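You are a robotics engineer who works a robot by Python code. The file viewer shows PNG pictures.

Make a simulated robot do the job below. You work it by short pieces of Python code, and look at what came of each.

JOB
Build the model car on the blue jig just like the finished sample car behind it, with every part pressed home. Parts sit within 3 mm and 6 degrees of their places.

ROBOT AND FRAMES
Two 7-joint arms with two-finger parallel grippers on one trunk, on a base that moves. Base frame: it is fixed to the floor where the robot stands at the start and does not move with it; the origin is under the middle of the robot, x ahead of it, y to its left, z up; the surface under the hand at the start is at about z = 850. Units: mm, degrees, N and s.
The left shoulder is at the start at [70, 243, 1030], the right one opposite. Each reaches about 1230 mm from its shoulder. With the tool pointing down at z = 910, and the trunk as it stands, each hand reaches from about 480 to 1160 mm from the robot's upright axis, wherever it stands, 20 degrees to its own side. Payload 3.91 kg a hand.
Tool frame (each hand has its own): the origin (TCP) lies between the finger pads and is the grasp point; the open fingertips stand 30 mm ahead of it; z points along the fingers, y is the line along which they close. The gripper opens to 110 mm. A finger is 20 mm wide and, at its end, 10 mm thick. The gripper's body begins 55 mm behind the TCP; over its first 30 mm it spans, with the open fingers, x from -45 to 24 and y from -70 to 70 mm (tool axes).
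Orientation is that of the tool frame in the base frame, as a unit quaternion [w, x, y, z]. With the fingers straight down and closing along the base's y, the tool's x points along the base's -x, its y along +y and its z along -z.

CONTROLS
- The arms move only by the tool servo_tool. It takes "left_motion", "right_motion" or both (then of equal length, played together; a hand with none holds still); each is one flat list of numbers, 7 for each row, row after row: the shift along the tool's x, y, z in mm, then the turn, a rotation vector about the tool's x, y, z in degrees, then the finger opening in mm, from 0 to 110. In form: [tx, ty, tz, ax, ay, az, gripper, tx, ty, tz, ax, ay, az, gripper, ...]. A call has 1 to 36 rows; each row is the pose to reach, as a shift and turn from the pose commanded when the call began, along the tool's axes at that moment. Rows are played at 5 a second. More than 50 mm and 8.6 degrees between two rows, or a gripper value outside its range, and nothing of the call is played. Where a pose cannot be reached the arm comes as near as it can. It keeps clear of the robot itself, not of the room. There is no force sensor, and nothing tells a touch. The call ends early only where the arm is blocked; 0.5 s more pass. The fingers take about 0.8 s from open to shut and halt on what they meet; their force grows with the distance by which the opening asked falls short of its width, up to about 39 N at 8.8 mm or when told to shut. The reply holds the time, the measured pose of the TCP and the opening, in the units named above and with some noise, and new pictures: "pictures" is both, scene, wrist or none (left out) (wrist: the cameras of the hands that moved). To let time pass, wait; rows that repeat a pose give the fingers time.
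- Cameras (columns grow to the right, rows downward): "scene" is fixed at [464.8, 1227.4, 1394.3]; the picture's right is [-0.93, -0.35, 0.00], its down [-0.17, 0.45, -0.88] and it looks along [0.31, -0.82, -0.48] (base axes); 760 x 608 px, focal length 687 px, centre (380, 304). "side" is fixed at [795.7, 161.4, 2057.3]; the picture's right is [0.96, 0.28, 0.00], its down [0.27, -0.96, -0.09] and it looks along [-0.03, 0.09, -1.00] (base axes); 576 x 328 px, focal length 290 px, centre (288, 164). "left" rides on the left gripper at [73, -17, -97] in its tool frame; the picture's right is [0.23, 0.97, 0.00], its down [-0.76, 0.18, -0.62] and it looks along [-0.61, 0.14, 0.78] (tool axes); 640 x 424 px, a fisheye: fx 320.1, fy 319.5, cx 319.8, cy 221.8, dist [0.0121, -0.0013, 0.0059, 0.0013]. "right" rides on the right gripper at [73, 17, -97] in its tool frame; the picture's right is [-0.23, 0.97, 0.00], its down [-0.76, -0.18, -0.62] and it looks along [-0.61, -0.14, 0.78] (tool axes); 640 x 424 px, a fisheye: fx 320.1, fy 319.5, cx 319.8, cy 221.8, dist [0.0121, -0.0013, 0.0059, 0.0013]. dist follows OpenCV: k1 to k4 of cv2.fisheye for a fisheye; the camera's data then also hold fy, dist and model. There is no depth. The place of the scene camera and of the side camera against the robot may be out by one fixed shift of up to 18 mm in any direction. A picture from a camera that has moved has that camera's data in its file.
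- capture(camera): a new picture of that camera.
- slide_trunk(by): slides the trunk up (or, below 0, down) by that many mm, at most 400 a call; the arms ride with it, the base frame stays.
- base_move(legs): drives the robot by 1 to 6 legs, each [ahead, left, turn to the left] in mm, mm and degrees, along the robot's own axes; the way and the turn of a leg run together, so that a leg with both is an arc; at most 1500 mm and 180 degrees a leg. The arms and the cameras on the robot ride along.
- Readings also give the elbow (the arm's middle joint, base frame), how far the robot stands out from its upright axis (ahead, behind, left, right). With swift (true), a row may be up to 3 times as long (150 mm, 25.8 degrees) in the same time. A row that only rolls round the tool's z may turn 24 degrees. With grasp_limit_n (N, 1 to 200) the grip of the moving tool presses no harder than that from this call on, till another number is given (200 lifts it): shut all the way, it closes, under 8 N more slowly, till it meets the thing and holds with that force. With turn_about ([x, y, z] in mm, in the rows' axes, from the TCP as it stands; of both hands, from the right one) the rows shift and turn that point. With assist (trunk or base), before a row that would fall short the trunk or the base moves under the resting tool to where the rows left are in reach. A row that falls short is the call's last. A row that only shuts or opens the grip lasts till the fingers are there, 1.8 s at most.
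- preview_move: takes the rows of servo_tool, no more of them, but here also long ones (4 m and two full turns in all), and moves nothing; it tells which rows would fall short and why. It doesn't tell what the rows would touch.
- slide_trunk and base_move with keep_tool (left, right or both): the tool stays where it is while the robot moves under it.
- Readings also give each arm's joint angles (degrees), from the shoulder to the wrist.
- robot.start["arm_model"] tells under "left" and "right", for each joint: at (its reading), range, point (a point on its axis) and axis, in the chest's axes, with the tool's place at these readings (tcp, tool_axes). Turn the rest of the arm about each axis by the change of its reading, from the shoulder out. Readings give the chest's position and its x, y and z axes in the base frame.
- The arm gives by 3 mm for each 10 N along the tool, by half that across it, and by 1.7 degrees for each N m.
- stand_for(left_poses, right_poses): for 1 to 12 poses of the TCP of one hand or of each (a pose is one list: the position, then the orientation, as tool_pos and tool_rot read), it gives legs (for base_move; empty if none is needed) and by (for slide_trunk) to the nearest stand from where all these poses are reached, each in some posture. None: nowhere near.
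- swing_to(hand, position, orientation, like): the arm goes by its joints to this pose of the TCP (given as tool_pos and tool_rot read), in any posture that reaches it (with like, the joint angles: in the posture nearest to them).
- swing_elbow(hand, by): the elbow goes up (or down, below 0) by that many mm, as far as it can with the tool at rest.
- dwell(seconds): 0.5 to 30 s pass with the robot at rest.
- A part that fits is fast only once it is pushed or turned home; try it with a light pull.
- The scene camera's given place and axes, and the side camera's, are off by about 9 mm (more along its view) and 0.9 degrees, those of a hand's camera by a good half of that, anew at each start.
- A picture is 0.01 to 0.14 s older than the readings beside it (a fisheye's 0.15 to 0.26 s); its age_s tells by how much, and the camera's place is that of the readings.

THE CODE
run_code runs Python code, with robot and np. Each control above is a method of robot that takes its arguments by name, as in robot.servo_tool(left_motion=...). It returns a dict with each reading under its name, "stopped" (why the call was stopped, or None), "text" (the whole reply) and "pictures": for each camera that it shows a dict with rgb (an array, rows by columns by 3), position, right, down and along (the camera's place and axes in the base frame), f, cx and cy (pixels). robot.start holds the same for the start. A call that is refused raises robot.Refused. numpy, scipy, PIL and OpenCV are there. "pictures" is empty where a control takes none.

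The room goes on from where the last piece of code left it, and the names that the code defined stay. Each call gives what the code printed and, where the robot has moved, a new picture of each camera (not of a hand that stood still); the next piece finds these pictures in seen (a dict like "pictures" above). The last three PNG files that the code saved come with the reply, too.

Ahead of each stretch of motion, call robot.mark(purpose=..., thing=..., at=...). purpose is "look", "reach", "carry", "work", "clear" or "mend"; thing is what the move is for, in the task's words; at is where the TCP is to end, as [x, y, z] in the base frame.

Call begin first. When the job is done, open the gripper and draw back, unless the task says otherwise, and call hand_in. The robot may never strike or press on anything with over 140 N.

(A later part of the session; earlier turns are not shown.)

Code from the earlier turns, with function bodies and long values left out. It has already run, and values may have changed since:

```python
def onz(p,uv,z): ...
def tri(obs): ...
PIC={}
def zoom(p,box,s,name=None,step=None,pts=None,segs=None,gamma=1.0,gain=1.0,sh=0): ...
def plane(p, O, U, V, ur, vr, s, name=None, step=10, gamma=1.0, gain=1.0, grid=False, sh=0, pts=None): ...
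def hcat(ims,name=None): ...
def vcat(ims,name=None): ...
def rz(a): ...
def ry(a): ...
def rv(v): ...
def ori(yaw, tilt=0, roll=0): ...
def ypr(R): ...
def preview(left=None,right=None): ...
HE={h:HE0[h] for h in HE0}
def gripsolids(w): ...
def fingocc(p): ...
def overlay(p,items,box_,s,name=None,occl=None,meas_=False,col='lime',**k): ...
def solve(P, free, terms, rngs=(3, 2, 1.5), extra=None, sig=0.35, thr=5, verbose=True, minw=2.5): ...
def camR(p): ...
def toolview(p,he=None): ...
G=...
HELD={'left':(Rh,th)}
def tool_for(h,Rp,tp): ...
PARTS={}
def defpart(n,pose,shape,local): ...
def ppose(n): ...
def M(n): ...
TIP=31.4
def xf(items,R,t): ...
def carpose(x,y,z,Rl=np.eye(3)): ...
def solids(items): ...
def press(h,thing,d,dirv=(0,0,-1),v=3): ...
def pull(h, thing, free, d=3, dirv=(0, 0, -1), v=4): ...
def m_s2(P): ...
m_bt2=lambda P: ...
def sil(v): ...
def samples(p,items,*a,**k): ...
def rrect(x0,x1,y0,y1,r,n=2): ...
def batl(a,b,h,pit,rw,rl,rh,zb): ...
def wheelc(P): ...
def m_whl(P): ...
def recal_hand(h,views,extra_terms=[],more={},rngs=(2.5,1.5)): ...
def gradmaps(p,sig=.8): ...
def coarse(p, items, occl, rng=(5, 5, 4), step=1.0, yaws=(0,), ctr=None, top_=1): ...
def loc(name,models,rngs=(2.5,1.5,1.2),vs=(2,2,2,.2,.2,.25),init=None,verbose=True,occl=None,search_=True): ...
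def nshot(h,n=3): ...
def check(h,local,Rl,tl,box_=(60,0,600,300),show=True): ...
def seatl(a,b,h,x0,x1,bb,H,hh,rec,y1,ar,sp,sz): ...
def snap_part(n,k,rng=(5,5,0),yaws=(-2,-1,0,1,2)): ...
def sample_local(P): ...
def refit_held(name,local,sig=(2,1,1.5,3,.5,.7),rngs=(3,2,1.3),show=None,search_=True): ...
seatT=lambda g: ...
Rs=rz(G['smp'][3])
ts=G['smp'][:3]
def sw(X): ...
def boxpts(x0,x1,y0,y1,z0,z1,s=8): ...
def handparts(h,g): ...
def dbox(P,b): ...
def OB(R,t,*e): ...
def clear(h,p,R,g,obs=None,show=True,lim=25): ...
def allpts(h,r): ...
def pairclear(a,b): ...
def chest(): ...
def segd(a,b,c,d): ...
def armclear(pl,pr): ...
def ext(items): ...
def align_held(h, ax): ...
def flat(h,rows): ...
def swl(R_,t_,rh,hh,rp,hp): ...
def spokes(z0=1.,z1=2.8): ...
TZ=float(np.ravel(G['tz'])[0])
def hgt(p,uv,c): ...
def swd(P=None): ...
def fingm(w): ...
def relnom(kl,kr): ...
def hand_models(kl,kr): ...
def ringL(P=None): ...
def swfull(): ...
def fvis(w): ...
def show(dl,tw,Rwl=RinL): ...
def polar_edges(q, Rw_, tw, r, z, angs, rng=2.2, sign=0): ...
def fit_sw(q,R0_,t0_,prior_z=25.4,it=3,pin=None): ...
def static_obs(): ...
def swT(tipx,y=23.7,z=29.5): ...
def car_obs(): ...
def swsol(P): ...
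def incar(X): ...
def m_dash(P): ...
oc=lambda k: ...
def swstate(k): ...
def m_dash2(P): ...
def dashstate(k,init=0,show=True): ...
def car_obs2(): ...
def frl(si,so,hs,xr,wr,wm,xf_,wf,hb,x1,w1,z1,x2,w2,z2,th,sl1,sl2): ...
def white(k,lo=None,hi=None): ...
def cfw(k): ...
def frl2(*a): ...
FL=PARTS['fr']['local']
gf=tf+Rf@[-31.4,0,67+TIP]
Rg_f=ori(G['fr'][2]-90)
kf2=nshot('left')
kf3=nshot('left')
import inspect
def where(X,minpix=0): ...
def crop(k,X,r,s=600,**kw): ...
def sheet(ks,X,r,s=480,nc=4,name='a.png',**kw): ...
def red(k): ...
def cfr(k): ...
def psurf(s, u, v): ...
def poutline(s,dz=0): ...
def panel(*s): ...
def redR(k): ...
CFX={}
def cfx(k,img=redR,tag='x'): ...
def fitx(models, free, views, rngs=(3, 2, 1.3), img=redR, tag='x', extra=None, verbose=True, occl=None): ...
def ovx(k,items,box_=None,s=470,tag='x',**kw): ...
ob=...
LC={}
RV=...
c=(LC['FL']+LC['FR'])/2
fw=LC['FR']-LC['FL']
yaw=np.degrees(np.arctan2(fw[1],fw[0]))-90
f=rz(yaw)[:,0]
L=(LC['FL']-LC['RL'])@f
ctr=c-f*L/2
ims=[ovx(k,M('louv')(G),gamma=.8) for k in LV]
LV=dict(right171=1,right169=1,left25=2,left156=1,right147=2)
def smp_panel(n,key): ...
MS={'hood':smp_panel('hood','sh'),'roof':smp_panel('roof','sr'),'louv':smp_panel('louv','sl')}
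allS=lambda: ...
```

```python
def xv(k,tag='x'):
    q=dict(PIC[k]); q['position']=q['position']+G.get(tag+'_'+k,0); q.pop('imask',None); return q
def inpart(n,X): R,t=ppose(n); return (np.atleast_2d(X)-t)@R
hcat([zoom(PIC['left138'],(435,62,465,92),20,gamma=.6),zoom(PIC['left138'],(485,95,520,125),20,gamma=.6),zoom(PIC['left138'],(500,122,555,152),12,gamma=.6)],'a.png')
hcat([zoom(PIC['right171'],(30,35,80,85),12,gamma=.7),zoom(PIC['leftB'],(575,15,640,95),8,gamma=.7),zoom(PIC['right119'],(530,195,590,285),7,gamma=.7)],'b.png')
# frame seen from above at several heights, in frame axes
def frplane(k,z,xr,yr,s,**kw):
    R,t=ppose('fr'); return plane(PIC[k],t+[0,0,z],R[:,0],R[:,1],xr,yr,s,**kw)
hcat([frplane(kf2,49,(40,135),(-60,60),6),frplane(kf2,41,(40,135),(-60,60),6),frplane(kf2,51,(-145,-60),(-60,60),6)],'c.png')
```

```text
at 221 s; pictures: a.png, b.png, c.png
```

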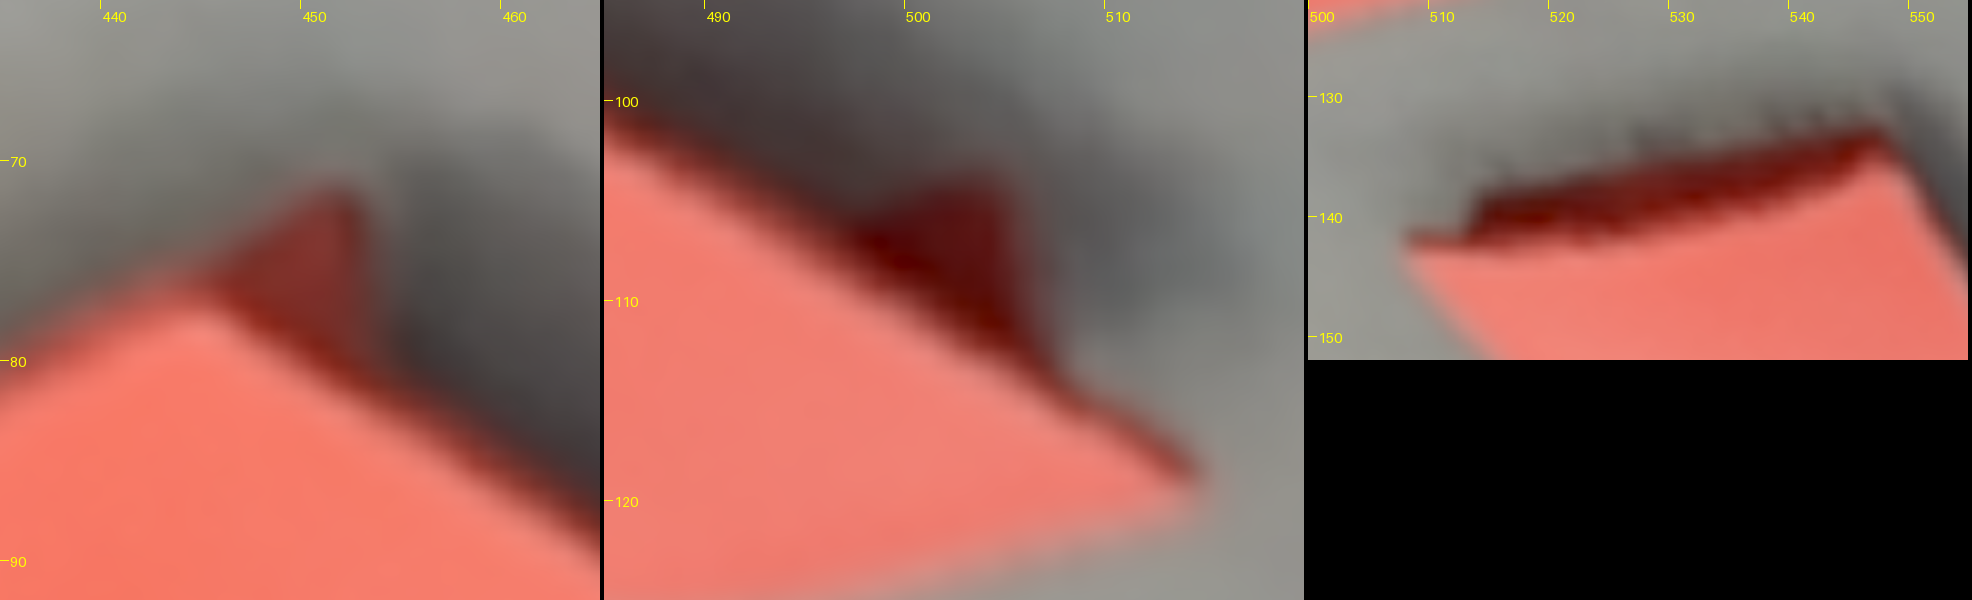

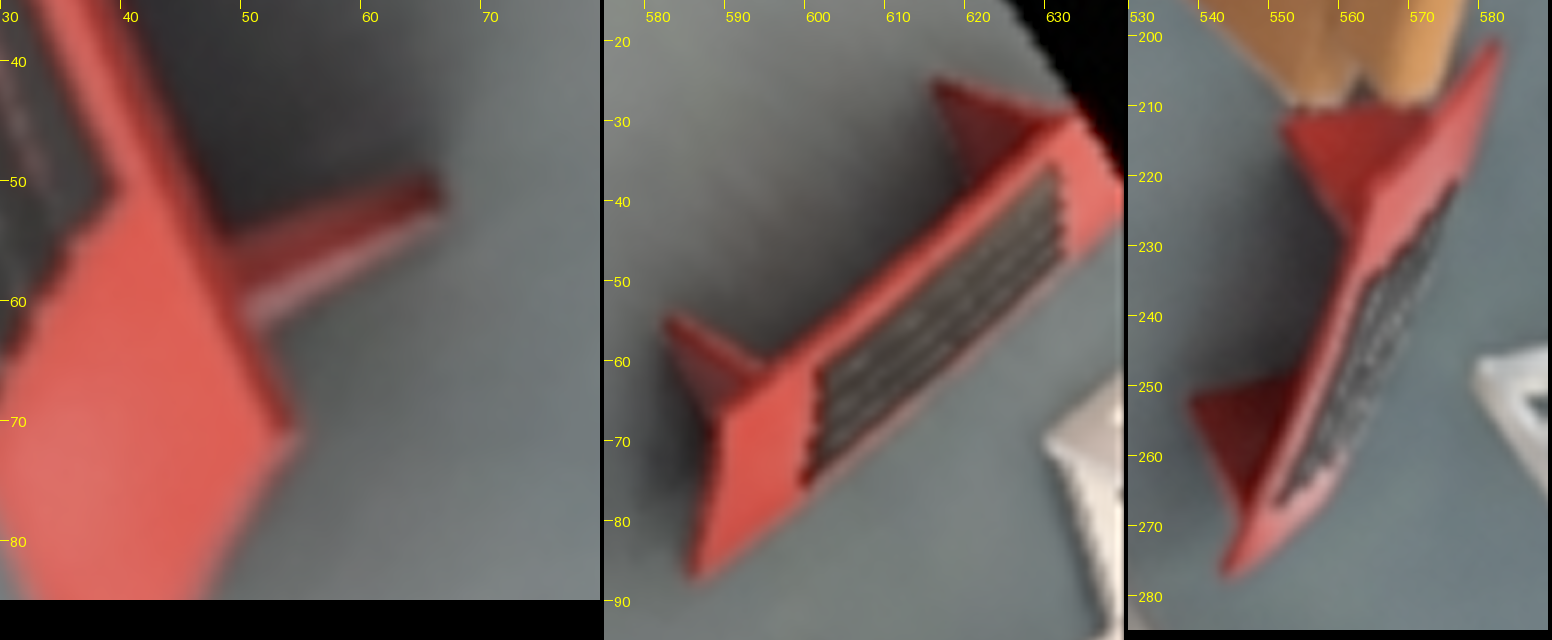

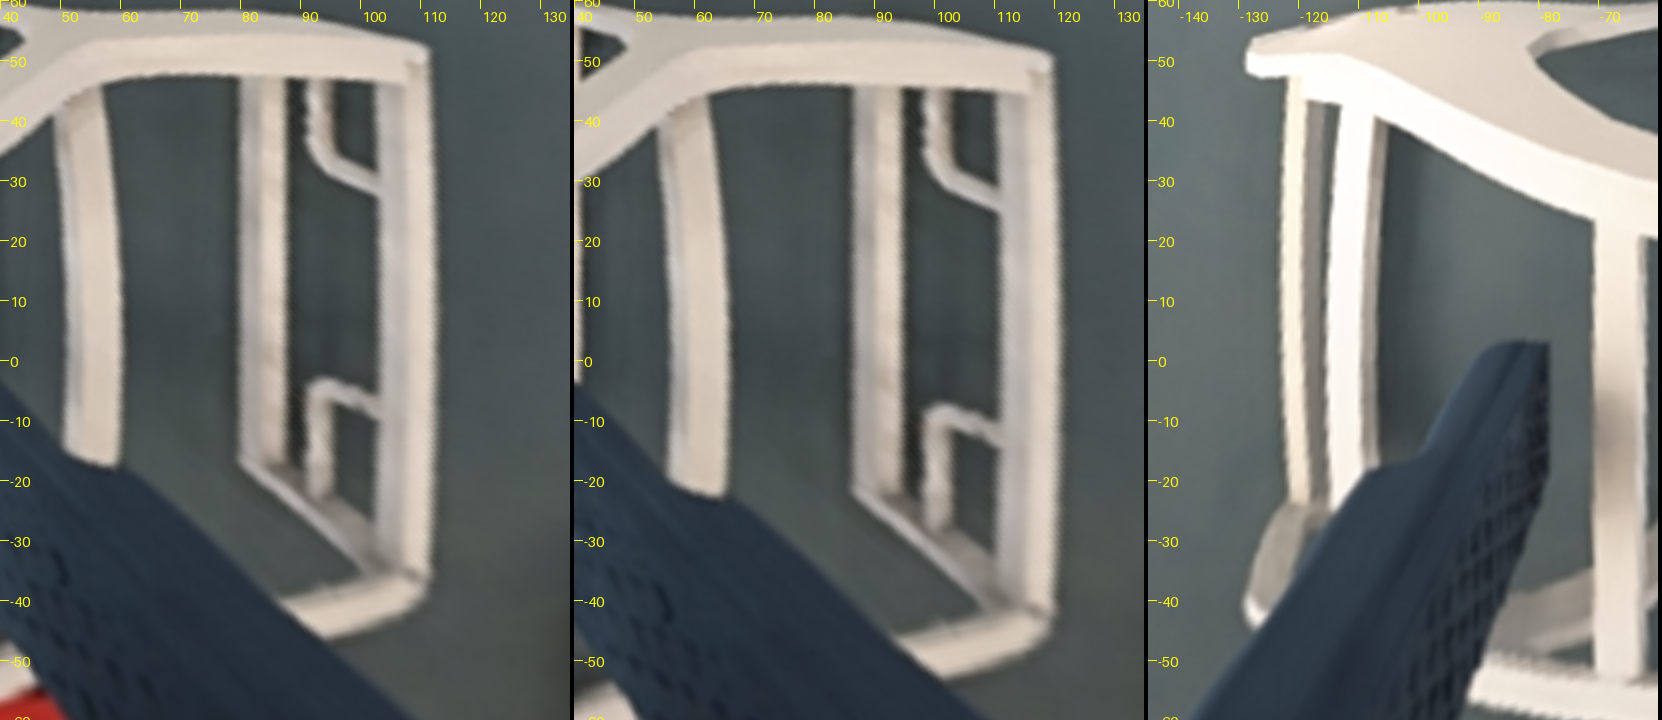

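```python
print('hood ribs',inpart('hood',onz(xv('left138'),np.array([(451.8,71),(453.3,72),(504,103.5),(505,104.2)]),TZ)))
print('roof rib',inpart('roof',onz(xv('left138'),np.array([(514,137.7),(548,132.3)]),TZ)))
print('louv ribs',inpart('louv',onz(xv('right171'),np.array([(65.5,49),(67.3,52.3)]),TZ)),inpart('louv',onz(xv('leftB'),np.array([(582.3,55.5),(583.8,54),(615.8,25.5)]),TZ)),inpart('louv',onz(xv('scene11'),np.array([(314.5,353),(352.5,357)]),TZ)))
def bar(x,w,z,cr,th,sl,hl=38,n=4):
    ys=np.linspace(-hl,hl,n+1); out=[]
    for a,b in zip(ys[:-1],ys[1:]):
        v=[]
        for y in(a,b):
            zz=z-cr*(y/44)**2; v+=[(x-w,y,zz-th-sl*w),(x+w,y,zz-th+sl*w),(x+w,y,zz+sl*w),(x-w,y,zz-sl*w)]
        out.append(np.array(v))
    return out
def barl(x,w,z,cr,th,sl,hl=38):
    y=np.linspace(-hl,hl,7); zz=z-cr*(y/44)**2
    return [('L',np.c_[x+g*w+0*y,y,zz+g*sl*w-d]) for g,d in((-1,0),(1,0),(-1,th),(1,th))]   # rear top, front top, rear bottom, front bottom
G['cowl']=np.array([58.5,3.3,48.5,2.5,4,-.2]); G['fbar']=np.array([120,2,40,1.5,5,-.3]); G['deck']=np.array([-112,3,51,2.5,4,.4])
G['hd1']=np.array([-64.4,3.8,76.3,1.5,4,.33]); G['hd2']=np.array([1.5,3.9,78,1.5,4,-.17])
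BARS=dict(cowl=36,fbar=38,deck=34,hd1=26,hd2=26)
def barsil(P,C,names=BARS):
    # silhouette edges of the bars for a camera at C (frame axes)
    out=[]
    for n in names:
        L=barl(*P[n],BARS[n]); a=[np.arctan2(l[1][3,0]-C[0],C[2]-l[1][3,2]) for l in L]; out+=[L[int(np.argmin(a))],L[int(np.argmax(a))]]
    return out
for k in ['leftA','leftB']: PIC[k+'u']=xv(k); 
Rf,tf=ppose('fr')
ims=[overlay(PIC[k],xf(barsil(G,(PIC[k]['position']-tf)@Rf),Rf,tf),(100,20,600,280),1500,gamma=1.2) for k in(kf3,'left156')]
vcat(ims,'a.png')
ims=[overlay(PIC[k+'u'],xf(sum([barl(*G[n],BARS[n])[:2] for n in BARS],[]),Rs,ts)+allS(),b,1500,gamma=1.) for k,b in(('leftA',(100,0,560,200)),('leftB',(220,0,600,280)))]
vcat(ims,'b.png')
```

```text
hood ribs [[-23.35 -41.22   0.  ]
 [-23.19 -39.14   0.  ]
 [-23.46  36.69   0.  ]
 [-23.43  38.5    0.  ]]
roof rib [[-21.    31.42   0.  ]
 [ 26.61  30.67   0.  ]]
louv ribs [[ 11.9  -26.48   0.  ]
 [ 12.29 -29.18   0.  ]] [[ 13.8   29.23   0.  ]
 [ 13.99  26.65   0.  ]
 [ 14.1  -27.67   0.  ]] [[-16.78  28.     0.  ]
 [-16.75 -29.42   0.  ]]
at 221 s; pictures: a.png, b.png
```

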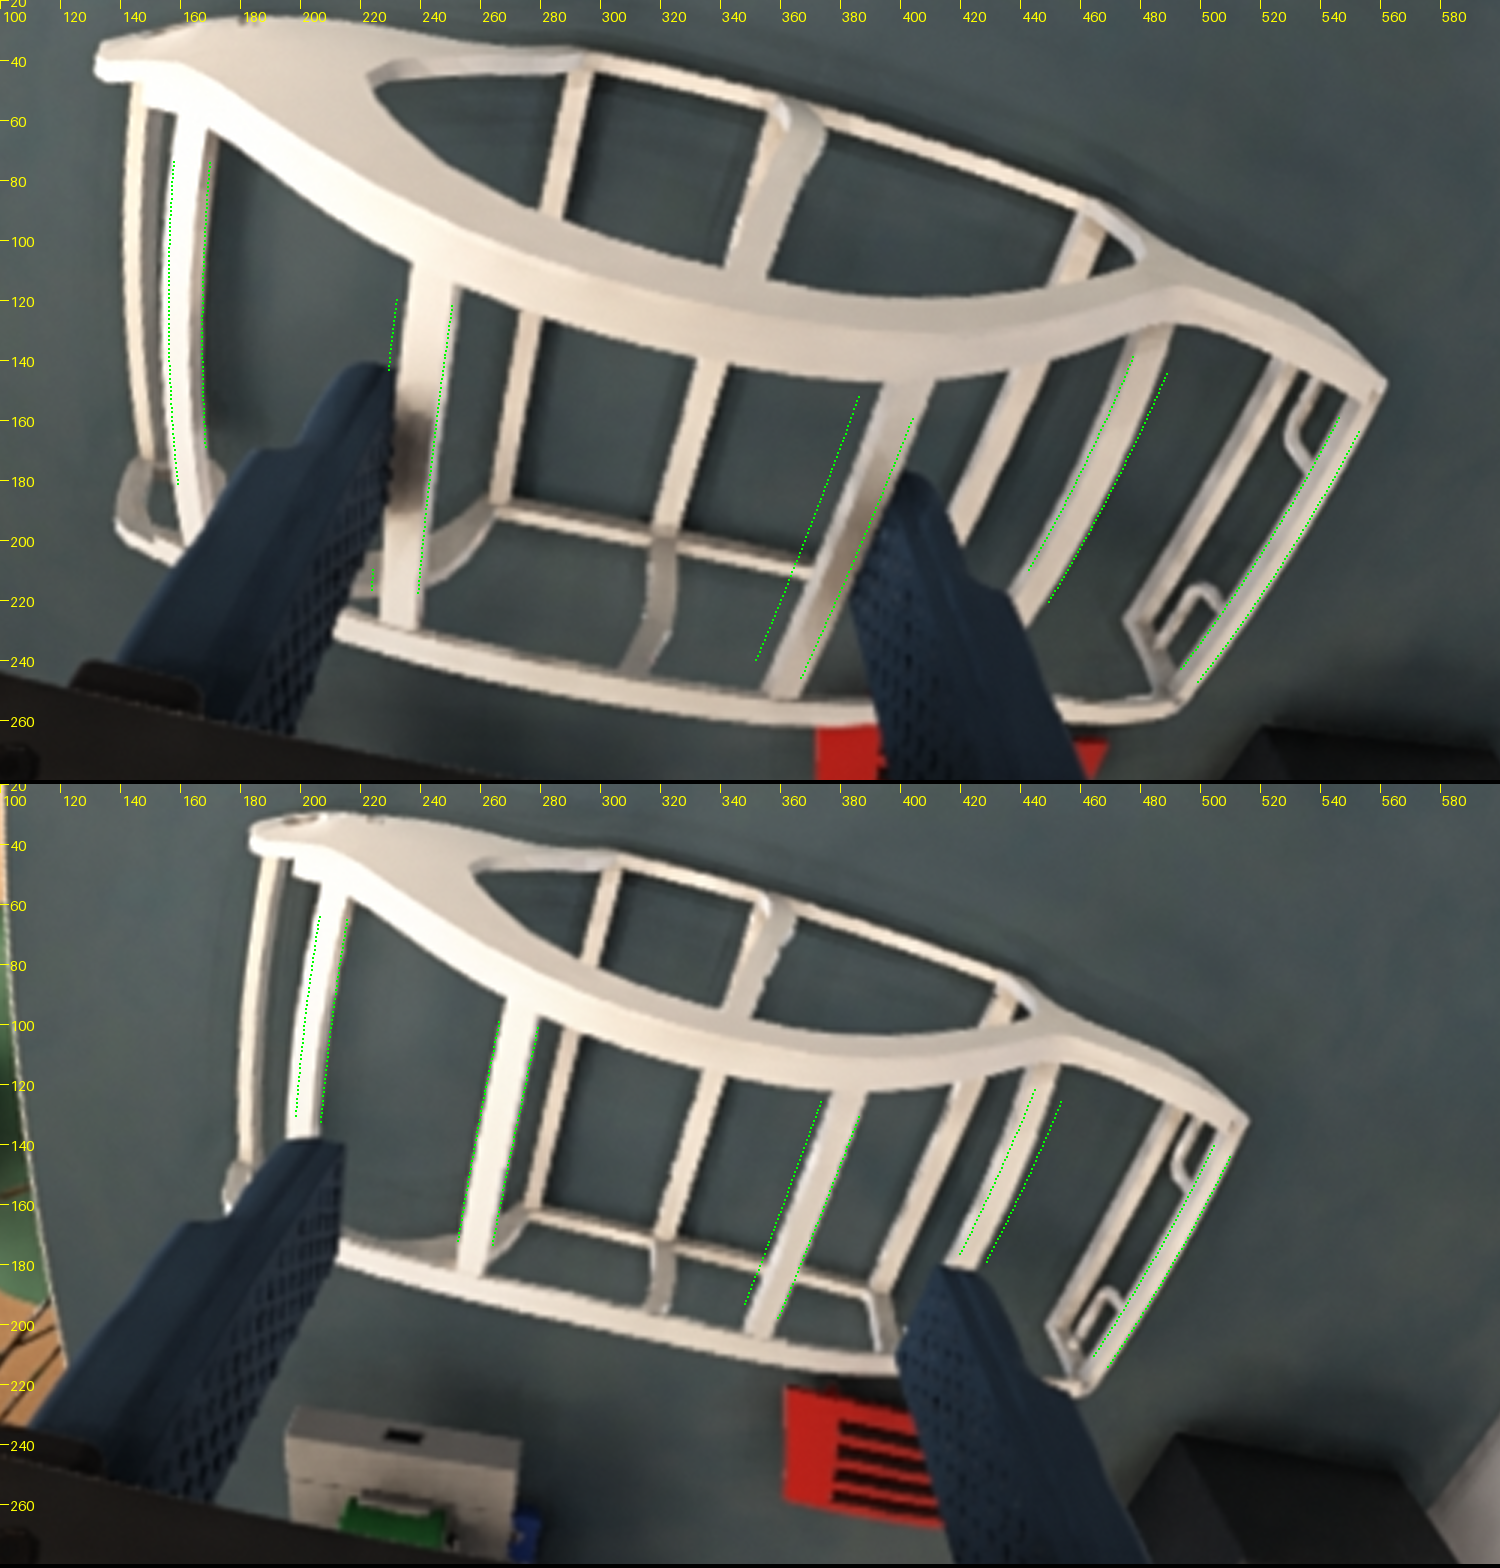

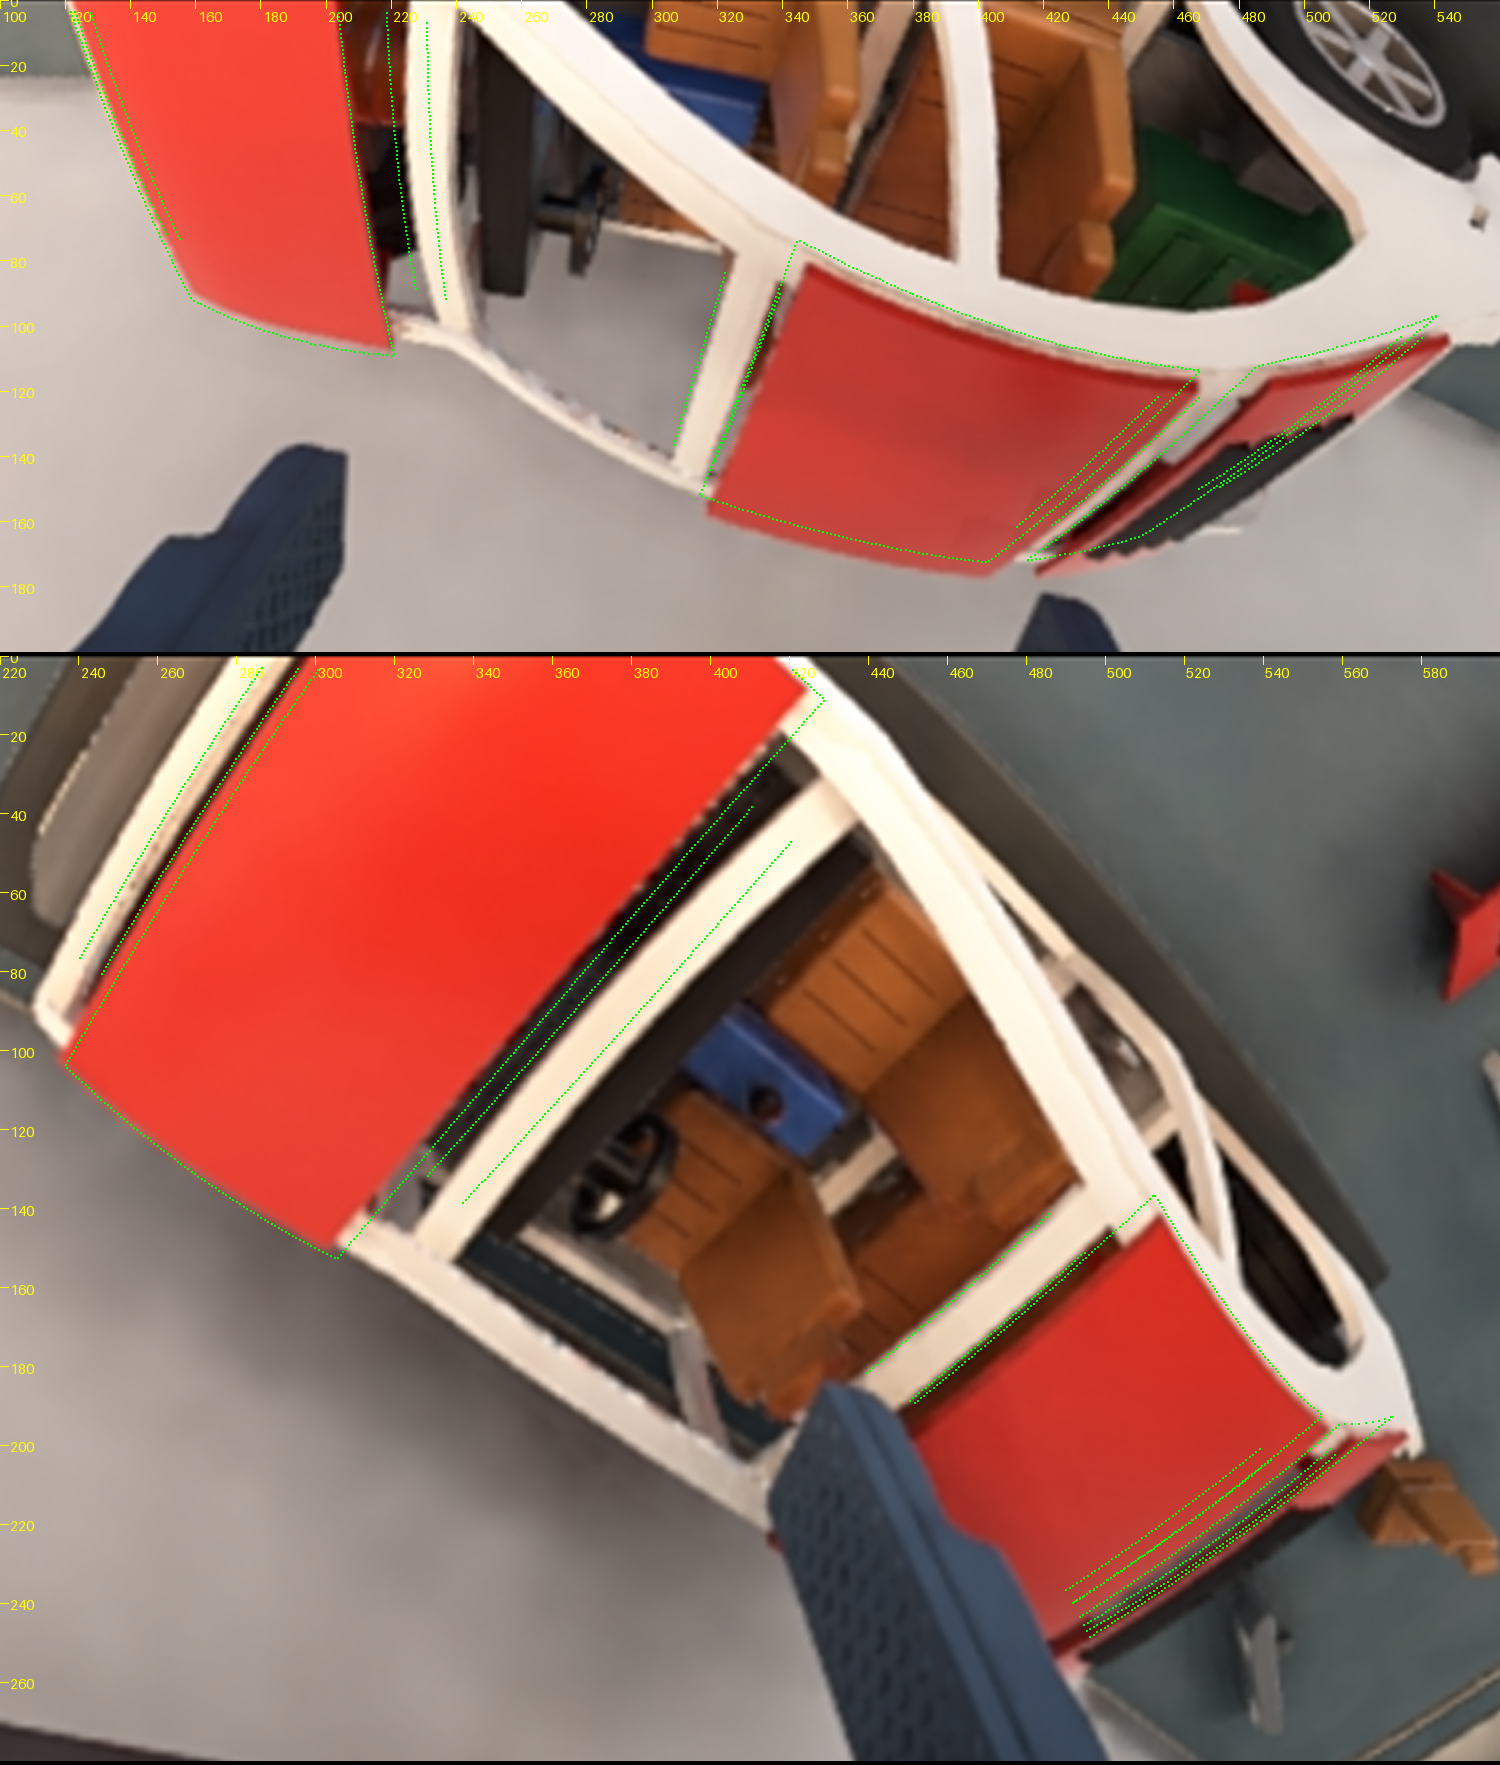

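```python
G['pth']=np.array([2.0])
def psil(s,C,th,which=(0,1,2,3)):
    t=np.linspace(-1,1,9); out=[]
    for i,(cur,inn) in enumerate([(psurf(s,t,-1),psurf(s,0,-.9)),(psurf(s,t,1),psurf(s,0,.9)),(psurf(s,-1,t),psurf(s,-.9,0)),(psurf(s,1,t),psurf(s,.9,0))]):
        if i not in which: continue
        m=cur[4]; n=m-inn; n[2]=0; vis_=(C-m)@n>0
        out.append(('L',cur-[0,0,th*vis_]))
    return out
def smp_sil(n,key,k,which=(0,1,2,3)):
    C=(PIC[k]['position']-ts)@Rs-G[key][:3]
    def m(P): return xf(xf(psil(P[n+'_s'],C,P['pth'][0],which),ry(P[key][3]),P[key][:3]),Rs,ts)
    return m
def tab_sil(n,k,which=(0,1,2,3)):
    R,t=ppose(n); C=(PIC[k]['position']-t)@R
    def m(P): return xf(psil(P[n+'_s'],C,P['pth'][0],which),rz(P[n][2]),np.r_[P[n][:2],TZ])
    return m
def smp_bars(k,names):
    C=(PIC[k]['position']-ts)@Rs
    return lambda P:xf(barsil(P,C,names),Rs,ts)
def fr_bars(k,names):
    R,t=ppose('fr'); C=(PIC[k]['position']-t)@R
    return lambda P:xf(barsil(P,C,names),rz(P['fr'][2]),np.r_[P['fr'][:2],TZ])
G['sh']=np.array([92.,0,38.2,0]); G['sr']=np.array([-32.7,0,73.3,0]); G['sl']=np.array([-86.5,0,50.3,0])
G['cowl']=np.array([55.7,3.5,49,2.5,4,-.3]); G['fbar']=np.array([121,2.5,41,1.5,5,-.3]); G['deck']=np.array([-112,3.5,52,2.5,4,.4])
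G['hd1']=np.array([-64.4,3.5,77.3,1.5,3,.33]); G['hd2']=np.array([1.5,3.5,79,1.5,3,-.17])
def cfi(k,img):
    key=(k,img,'x')
    if key not in CFX:
        G.setdefault('x_'+k,np.zeros(3))
        def f(P,k=k):
            q=dict(PIC[k]); q.pop('imask',None); q['position']=q['position']+P['x_'+k]
            if img: q['rgbf']=img(k)
            return q
        CFX[key]=f
    return CFX[key]
# kf3: start from the frame floor
sc,g,a=coarse(dict(PIC[kf3],rgbf=white(kf3)),M('fr')(G),fingocc(PIC[kf3]),(4,4,4),.5); G['x_'+kf3]=-g; print(g)
T=[]
for k,pl,bs in [('leftA',[('hood','sh',(1,2,3)),('roof','sr',(0,1,2,3)),('louv','sl',(0,3))],['cowl','hd2']),('leftB',[('hood','sh',(0,1,2,3)),('roof','sr',(0,2,3))],['cowl','hd2','fbar']),('left118',[('hood','sh',(0,3))],['fbar']),('scene11',[('roof','sr',(1,2)),('louv','sl',(0,1,2,3))],['deck'])]:
    T+=[(k+':'+n,cfi(k,red),smp_sil(n,key,k,w),True) for n,key,w in pl]+[(k+':bars',cfi(k,white),smp_bars(k,bs),True)]
mfloor=lambda P:[i for j,i in enumerate(M('fr')(P)) if j not in(5,6)]
for k in(kf2,kf3,'left156'): T+=[(k+':bars',cfi(k,white),fr_bars(k,list(BARS)),True),(k+':floor',cfi(k,white),mfloor,True)]
for n,ks in(('hood',['left118','left121','right164','right166','right3']),('roof',['right142','right157','right164','right1','left118','right166']),('louv',['right171','right169','left25'])):
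    T+=[(k+':'+n,cfi(k,red),tab_sil(n,k),True) for k in ks]
fr_={'sh':[3,1,3,.01],'sr':[3,1,3,.01],'sl':[3,1,3,.01],'pth':.5,'hood':1,'roof':1,'louv':1,'hood_s':1,'roof_s':1,'louv_s':1}
for n in BARS: fr_[n]=[2,.7,2,.7,.7,.05]
for k,s in dict(leftA=.7,leftB=.7,left118=1,scene11=3,left156=.7,left121=1,right164=1,right166=3,right3=1.5,right142=1.5,right157=1.5,right1=3,right171=1,right169=1,left25=2,**{kf2:.7,kf3:3}).items(): fr_['x_'+k]=(s,0)
import time; t0=time.time(); solve(G,fr_,T,(3,2,1.3)); print(time.time()-t0)
def showT(k,box_,s):
    return overlay(xv(k),sum([t[2](G) for t in T if t[0].split(':')[0]==k and 'floor' not in t[0]],[]),box_,s)
vcat([showT('leftA',(100,0,560,200),1500),showT('leftB',(220,0,600,280),1500)],'a.png')
vcat([showT(kf3,(100,20,600,280),1500),hcat([showT('left118',(0,0,240,120),750),showT('scene11',(170,185,300,260),740)])],'b.png')
```

```text
[1. 0. 0.]
leftA:hood:97/0.32 leftA:roof:138/0.20 leftA:louv:49/0.71 leftA:bars:94/0.49 leftB:hood:150/0.23 leftB:roof:80/0.33 leftB:bars:161/0.25 left118:hood:54/0.54 left118:bars:0/0.00 scene11:roof:24/0.56 scene11:louv:56/0.18 scene11:bars:24/0.68 left165:bars:341/0.17 left165:floor:344/0.24 left167:bars:325/0.18 left167:floor:342/0.26 left156:bars:259/0.23 left156:floor:260/0.16 left118:hood:135/0.17 left121:hood:179/0.19 right164:hood:124/0.12 right166:hood:164/0.12 right3:hood:66/0.15 right142:roof:71/0.08 right157:roof:72/0.08 right164:roof:51/0.13 right1:roof:48/0.15 left118:roof:36/0.13 right166:roof:64/0.11 right171:louv:44/0.19 right169:louv:53/0.19 left25:louv:63/0.29
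   sh [91.42 -0.1  37.47  0.  ] +- [0.19 0.31 0.42 0.01]
   sr [-32.65   0.18  73.76  -0.  ] +- [0.22 0.33 0.48 0.01]
   sl [-88.31   0.55  51.     0.  ] +- [0.41 0.66 0.67 0.01]
   pth [1.69] +- [0.16]
   hood [965.27  79.78 -87.84] +- [0.3  0.38 0.04]
   roof [1111.94   79.56   78.9 ] +- [0.34 0.39 0.08]
   louv [821.02 449.56 -78.83] +- [0.58 0.67 0.31]
   hood_s [49.18 52.35 52.49 50.28 13.61 11.77  6.73  2.01] +- [0.09 0.14 0.11 0.12 0.39 0.4  0.38 0.17]
   roof_s [57.13 37.52 35.81 37.53  8.59 11.72  8.68  1.75] +- [0.22 0.15 0.14 0.22 0.39 0.4  0.41 0.2 ]
   louv_s [32.08 47.85 43.2  39.26 10.29 19.9  27.99  1.48] +- [0.25 0.42 0.24 0.39 0.54 0.58 0.54 0.28]
   cowl [54.77  3.45 50.24  4.63  4.33 -0.2 ] +- [0.17 0.11 0.35 0.32 0.46 0.03]
   fbar [121.55   3.14  37.09   1.25   5.24  -0.3 ] +- [0.22 0.06 0.29 0.24 0.31 0.05]
   deck [-112.27    3.98   55.18    4.71    3.29    0.37] +- [0.2  0.17 0.5  0.42 0.52 0.04]
   hd1 [-64.42   3.61  77.15   1.26   2.79   0.34] +- [0.13 0.06 0.9  0.66 0.63 0.05]
   hd2 [ 1.28  3.11 79.24  1.71  2.1  -0.05] +- [0.13 0.07 0.37 0.47 0.31 0.02]
   x_leftA [-0.83  0.44 -0.09] +- [0.38 0.18 0.32]
   x_leftB [-0.39  1.45 -1.03] +- [0.3  0.21 0.38]
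   x_left118 [ 0.1  -1.52 -1.09] +- [0.29 0.32 0.35]
   x_scene11 [-0.69  1.69 -1.04] +- [1.62 2.17 1.09]
   x_left156 [-0.01  0.04 -0.1 ] +- [0.05 0.08 0.15]
   x_left121 [ 0.1  -0.06  0.18] +- [0.3  0.35 0.37]
   x_right164 [ 0.19 -1.44 -0.95] +- [0.3  0.38 0.36]
   x_right166 [ 1.85  3.68 -1.88] +- [0.3  0.38 0.32]
   x_right3 [-0.29 -0.59 -0.99] +- [0.81 0.45 0.84]
   x_right142 [0.58 1.39 0.11] +- [0.41 0.4  0.69]
   x_right157 [0.54 1.63 0.52] +- [0.41 0.39 0.64]
   x_right1 [-0.   -1.27 -1.05] +- [0.82 1.   1.93]
   x_right171 [-0.11  0.21 -0.15] +- [0.59 0.74 0.83]
   x_right169 [-0.09 -0.23  0.46] +- [0.59 0.72 0.85]
   x_left25 [-0.64 -0.16 -0.91] +- [0.63 1.36 1.01]
   x_left165 [-1.71 -1.11  0.59] +- [0.03 0.06 0.1 ]
   x_left167 [-1.23 -0.98 -0.04] +- [0.03 0.06 0.1 ]
131.3781123161316
at 221 s; pictures: a.png, b.png
```

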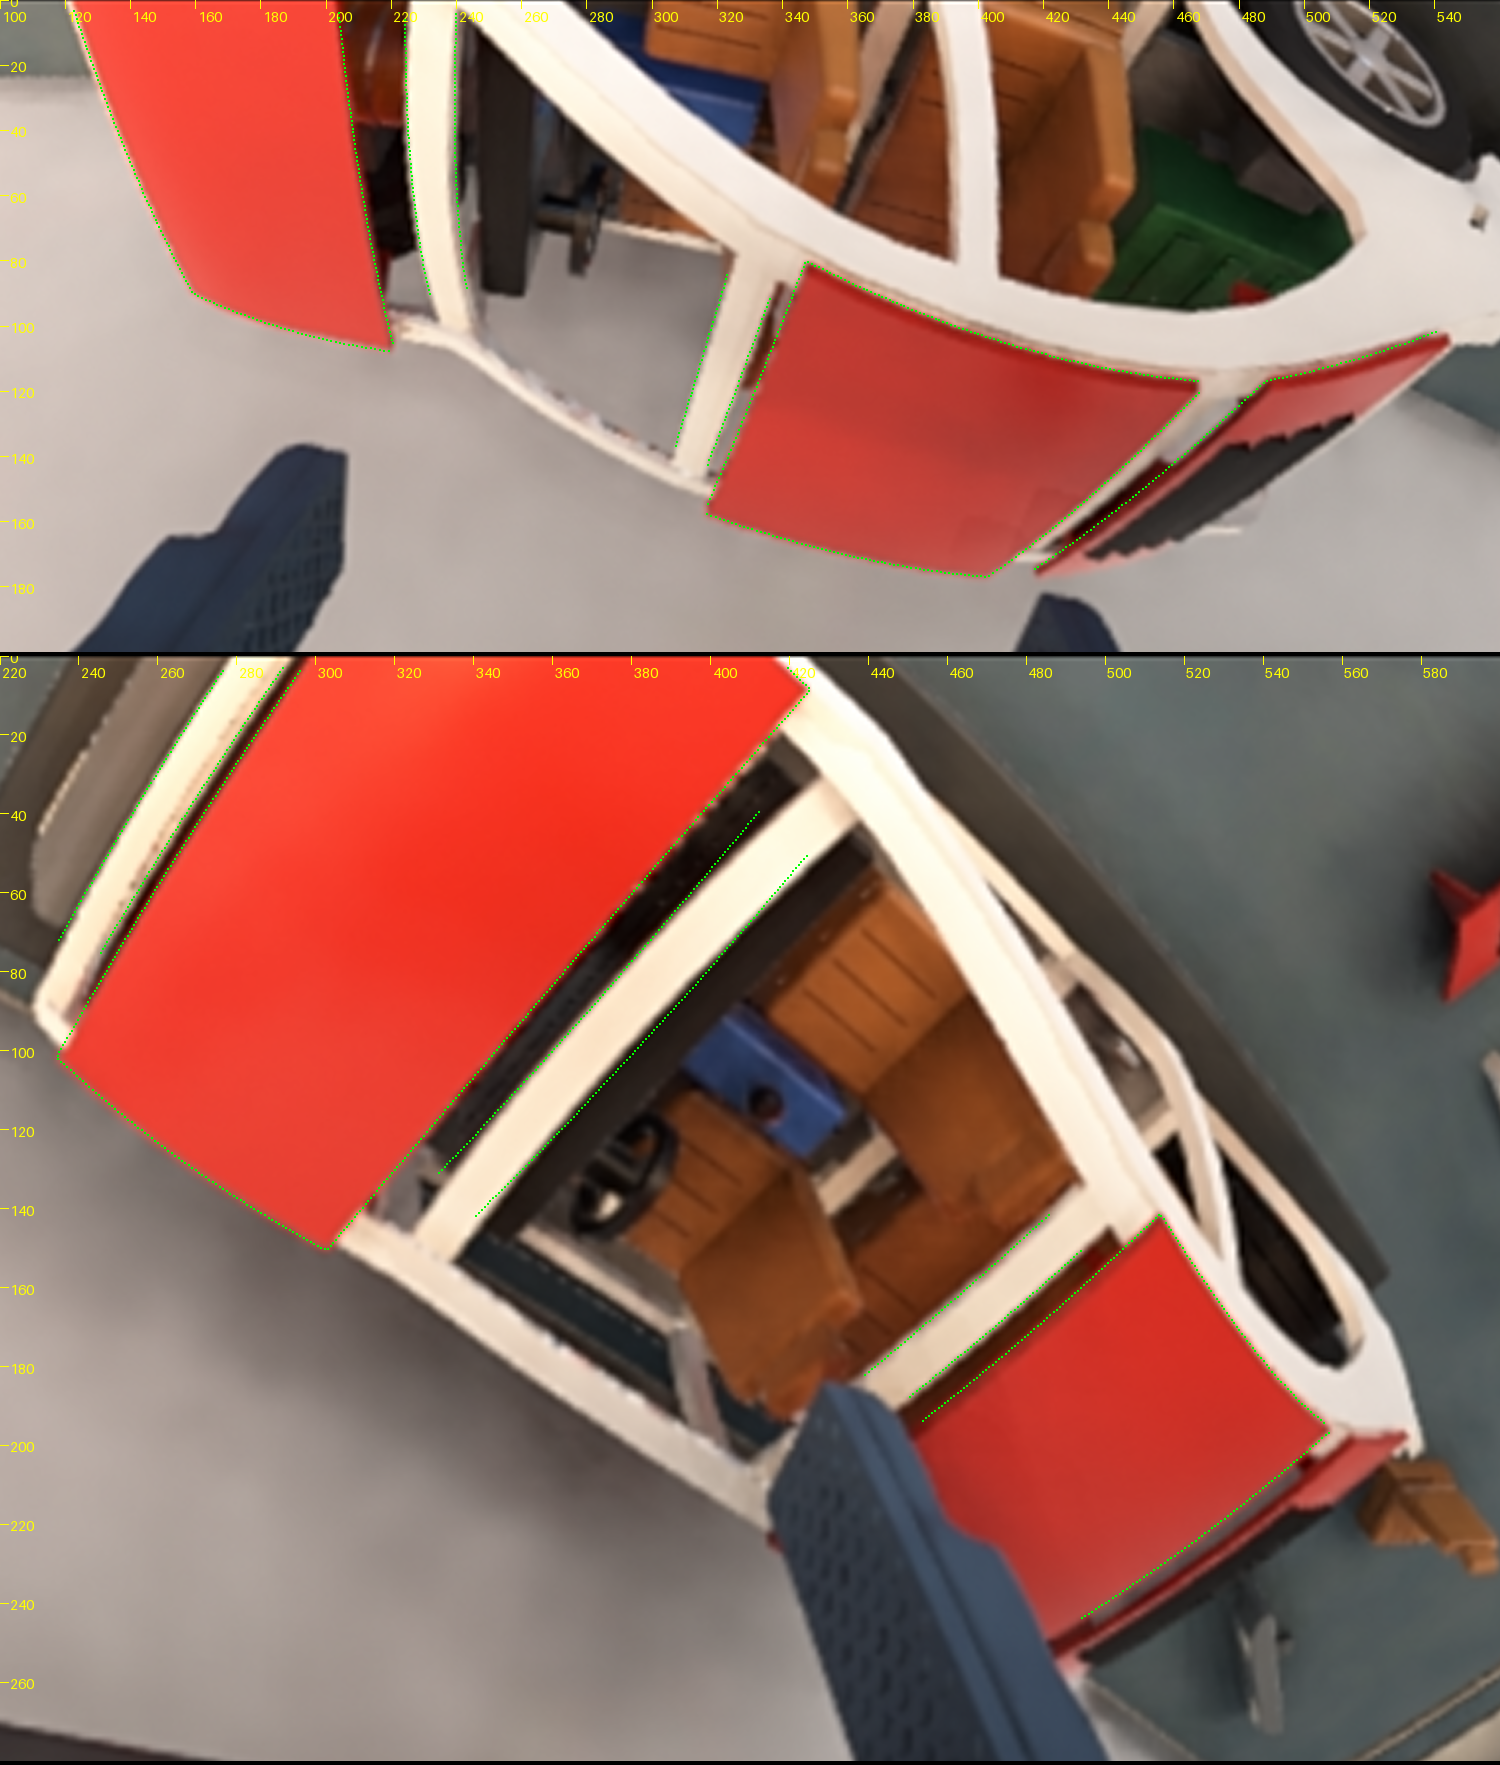

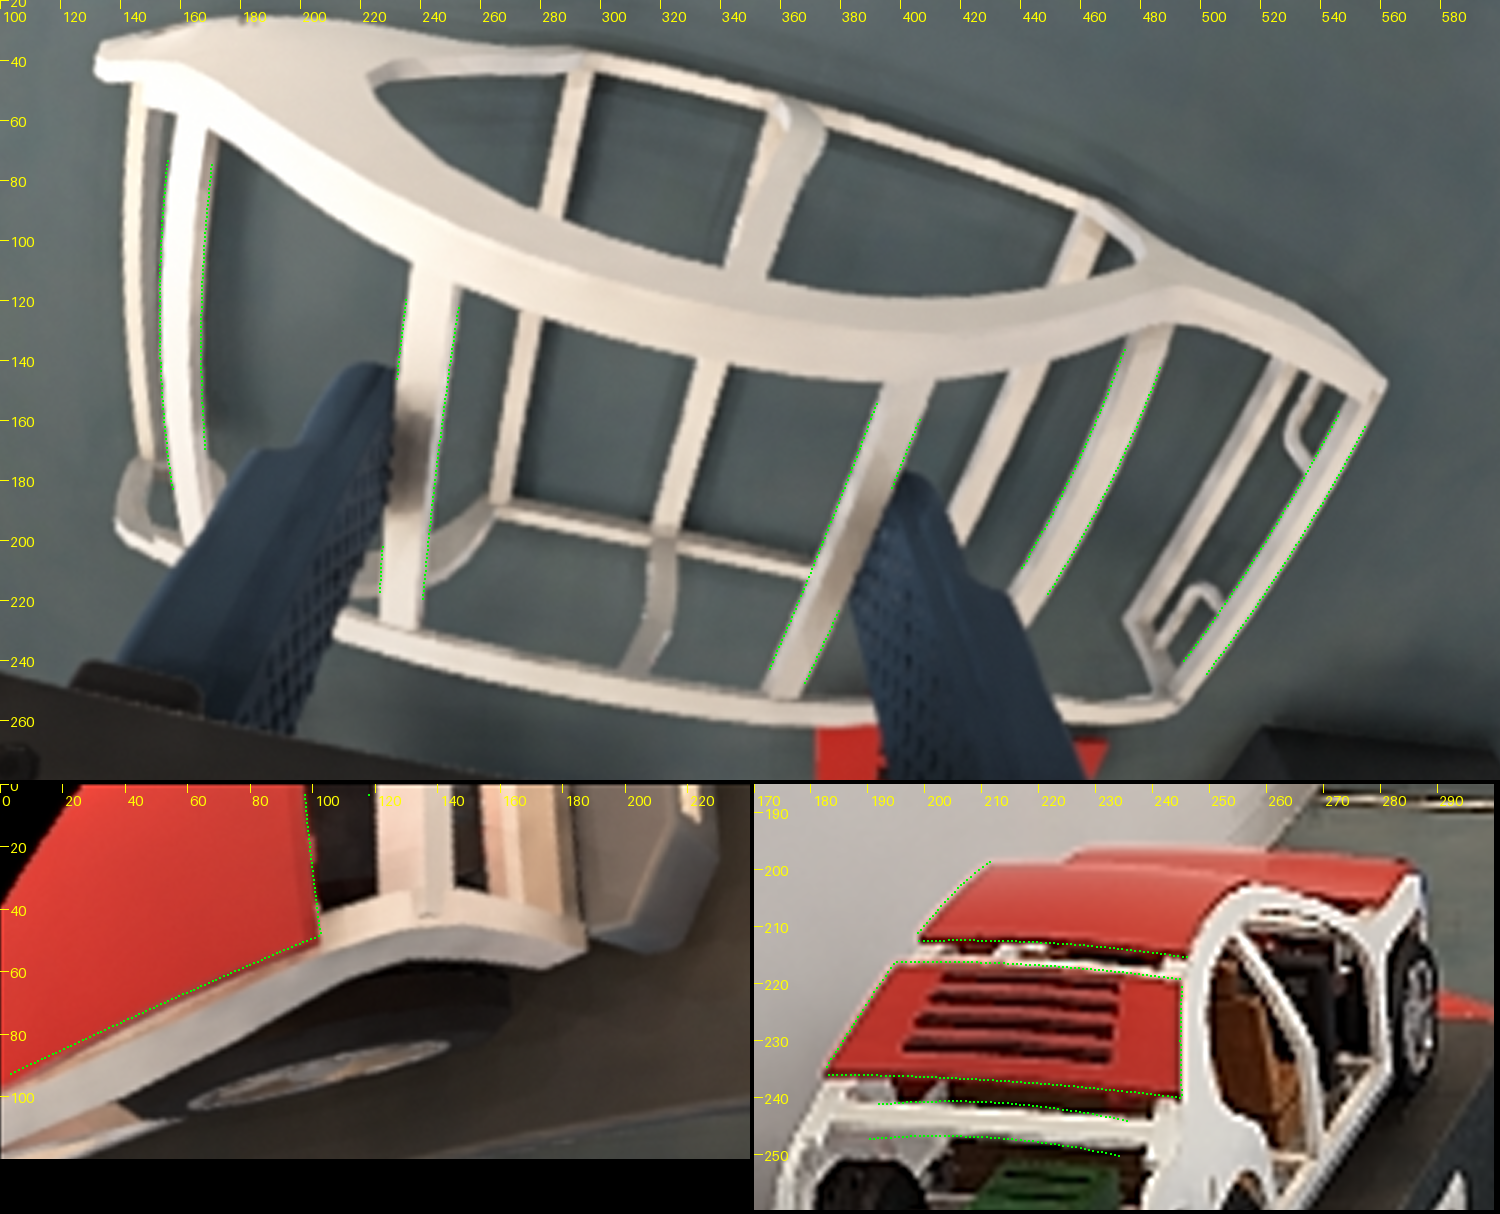

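```python
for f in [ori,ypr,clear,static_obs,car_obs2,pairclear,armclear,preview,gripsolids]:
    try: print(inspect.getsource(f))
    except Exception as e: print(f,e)
print(OB.keys() if isinstance(OB,dict) else len(OB))
print(gf,ypr(Rg_f))
```

```text
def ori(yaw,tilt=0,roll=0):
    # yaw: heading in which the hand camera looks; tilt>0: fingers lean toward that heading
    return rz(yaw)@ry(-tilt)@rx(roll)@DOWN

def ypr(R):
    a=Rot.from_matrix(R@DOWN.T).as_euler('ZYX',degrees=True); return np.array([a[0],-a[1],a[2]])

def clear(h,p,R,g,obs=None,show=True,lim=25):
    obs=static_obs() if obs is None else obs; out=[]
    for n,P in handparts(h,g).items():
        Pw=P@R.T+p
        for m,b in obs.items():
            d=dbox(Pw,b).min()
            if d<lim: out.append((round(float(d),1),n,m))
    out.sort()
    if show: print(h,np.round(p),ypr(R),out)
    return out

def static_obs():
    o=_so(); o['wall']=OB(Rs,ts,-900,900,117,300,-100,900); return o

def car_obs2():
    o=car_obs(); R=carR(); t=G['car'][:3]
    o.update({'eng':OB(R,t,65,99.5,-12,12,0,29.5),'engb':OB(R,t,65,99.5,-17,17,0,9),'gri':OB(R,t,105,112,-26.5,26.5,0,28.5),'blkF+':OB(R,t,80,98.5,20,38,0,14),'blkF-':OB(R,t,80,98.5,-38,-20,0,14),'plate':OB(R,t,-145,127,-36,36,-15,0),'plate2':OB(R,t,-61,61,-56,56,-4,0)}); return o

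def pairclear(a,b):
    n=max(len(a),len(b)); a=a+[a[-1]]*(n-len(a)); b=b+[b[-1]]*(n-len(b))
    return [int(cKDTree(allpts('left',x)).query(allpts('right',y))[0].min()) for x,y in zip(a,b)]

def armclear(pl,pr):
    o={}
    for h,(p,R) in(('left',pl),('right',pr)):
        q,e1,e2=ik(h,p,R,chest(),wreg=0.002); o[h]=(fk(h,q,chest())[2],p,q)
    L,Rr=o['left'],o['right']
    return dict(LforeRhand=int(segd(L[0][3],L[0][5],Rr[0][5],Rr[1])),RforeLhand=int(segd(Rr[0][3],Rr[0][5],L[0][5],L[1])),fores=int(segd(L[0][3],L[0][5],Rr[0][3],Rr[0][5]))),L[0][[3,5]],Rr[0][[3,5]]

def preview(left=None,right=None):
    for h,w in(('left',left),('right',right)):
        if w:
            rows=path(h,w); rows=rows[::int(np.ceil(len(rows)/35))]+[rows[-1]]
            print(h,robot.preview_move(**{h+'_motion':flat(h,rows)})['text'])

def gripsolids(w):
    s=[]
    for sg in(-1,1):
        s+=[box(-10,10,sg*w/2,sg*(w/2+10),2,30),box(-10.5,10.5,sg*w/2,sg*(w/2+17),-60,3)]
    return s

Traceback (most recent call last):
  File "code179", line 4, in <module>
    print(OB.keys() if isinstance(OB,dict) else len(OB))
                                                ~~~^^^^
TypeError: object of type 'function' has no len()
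at 221 s; pictures: none, as the robot has not moved
```

```python
print(list(static_obs()))
Cf=(xv(kf3)['position']-ppose('fr')[1])@ppose('fr')[0]
def FL2(P): return [i for j,i in enumerate(FL(P)) if j not in(5,6)]+barsil(P,Cf)
# pose in hand
q=xv(kf3); t_,R_=HE['left']; Rt=camR(q).T@R_; tt=q['position']-Rt@t_
Rf,tf=ppose('fr'); HELD['left']=(Rt.T@Rf,Rt.T@(tf-tt)); print(HELD['left'][1],ypr(Rt))
def refit2(name,local,img,sig=(2,1,2,1,.5,.7),rngs=(2,1.3),show=None,s=900):
    h=PIC[name]['cam']; R0,t0=HELD[h]; q=toolview(PIC[name]); 
    if img: q=dict(q,rgbf=img(name))
    G['h']=np.zeros(6)
    def mf(P): return xf(local(P),rv(P['h'][3:])@R0,t0+P['h'][:3])
    solve(G,{'h':(sig,0)},[(name,lambda P:q,mf,True)],rngs)
    HELD[h]=(rv(G['h'][3:])@R0,t0+G['h'][:3]); print('held',HELD[h][1])
    if show: return overlay(toolview(PIC[name]),mf(G),show,s,'a.png',gamma=.9)
refit2(kf3,FL2,white,show=(100,20,600,280),s=1500)
tF,RtF=tool_for('left',*carpose(0,0,0)); print(tF,ypr(RtF))
def panel_grasp(n,depth,flip=False):
    # tool pose in the panel's axes: closing along the chord, tips `depth` below the top
    s=G[n+'_s']; a=psurf(s,-1,0); b=psurf(s,1,0); y=(b-a)/np.linalg.norm(b-a); nrm=np.array([-y[2],0,y[0]]); z=-nrm
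    if flip: y=-y
    R=np.c_[np.cross(y,z),y,z]; return (a+b)/2+z*(depth-TIP),R,np.linalg.norm(b-a)
gl,gR,wd=panel_grasp('hood',4.5); Rh,th=ppose('hood'); gH,RgH=th+Rh@gl,Rh@gR; print(gH,ypr(RgH),wd)
clear('right',gH,RgH,62)
```

```text
['smp_low', 'smp_mid', 'smp_top', 'plinth', 'table', 'wall']
[-2.2  31.11 98.02] [-80.26   0.24  -0.1 ]
left167:665/0.21
   h [-0.01  0.02  0.02 -0.06 -0.29  0.04] +- [0.06 0.03 0.05 0.03 0.11 0.05]
held [-2.21 31.13 98.04]
[689.59 303.1  998.33] [-166.11   -0.08   -0.13]
[965.41  76.06 888.22] [-177.84   -0.     -7.97] 49.65526032227698
right [965.  76. 888.] [-177.84   -0.     -7.97] [(2.4, 'fing', 'table')]
at 221 s; pictures: a.png
```

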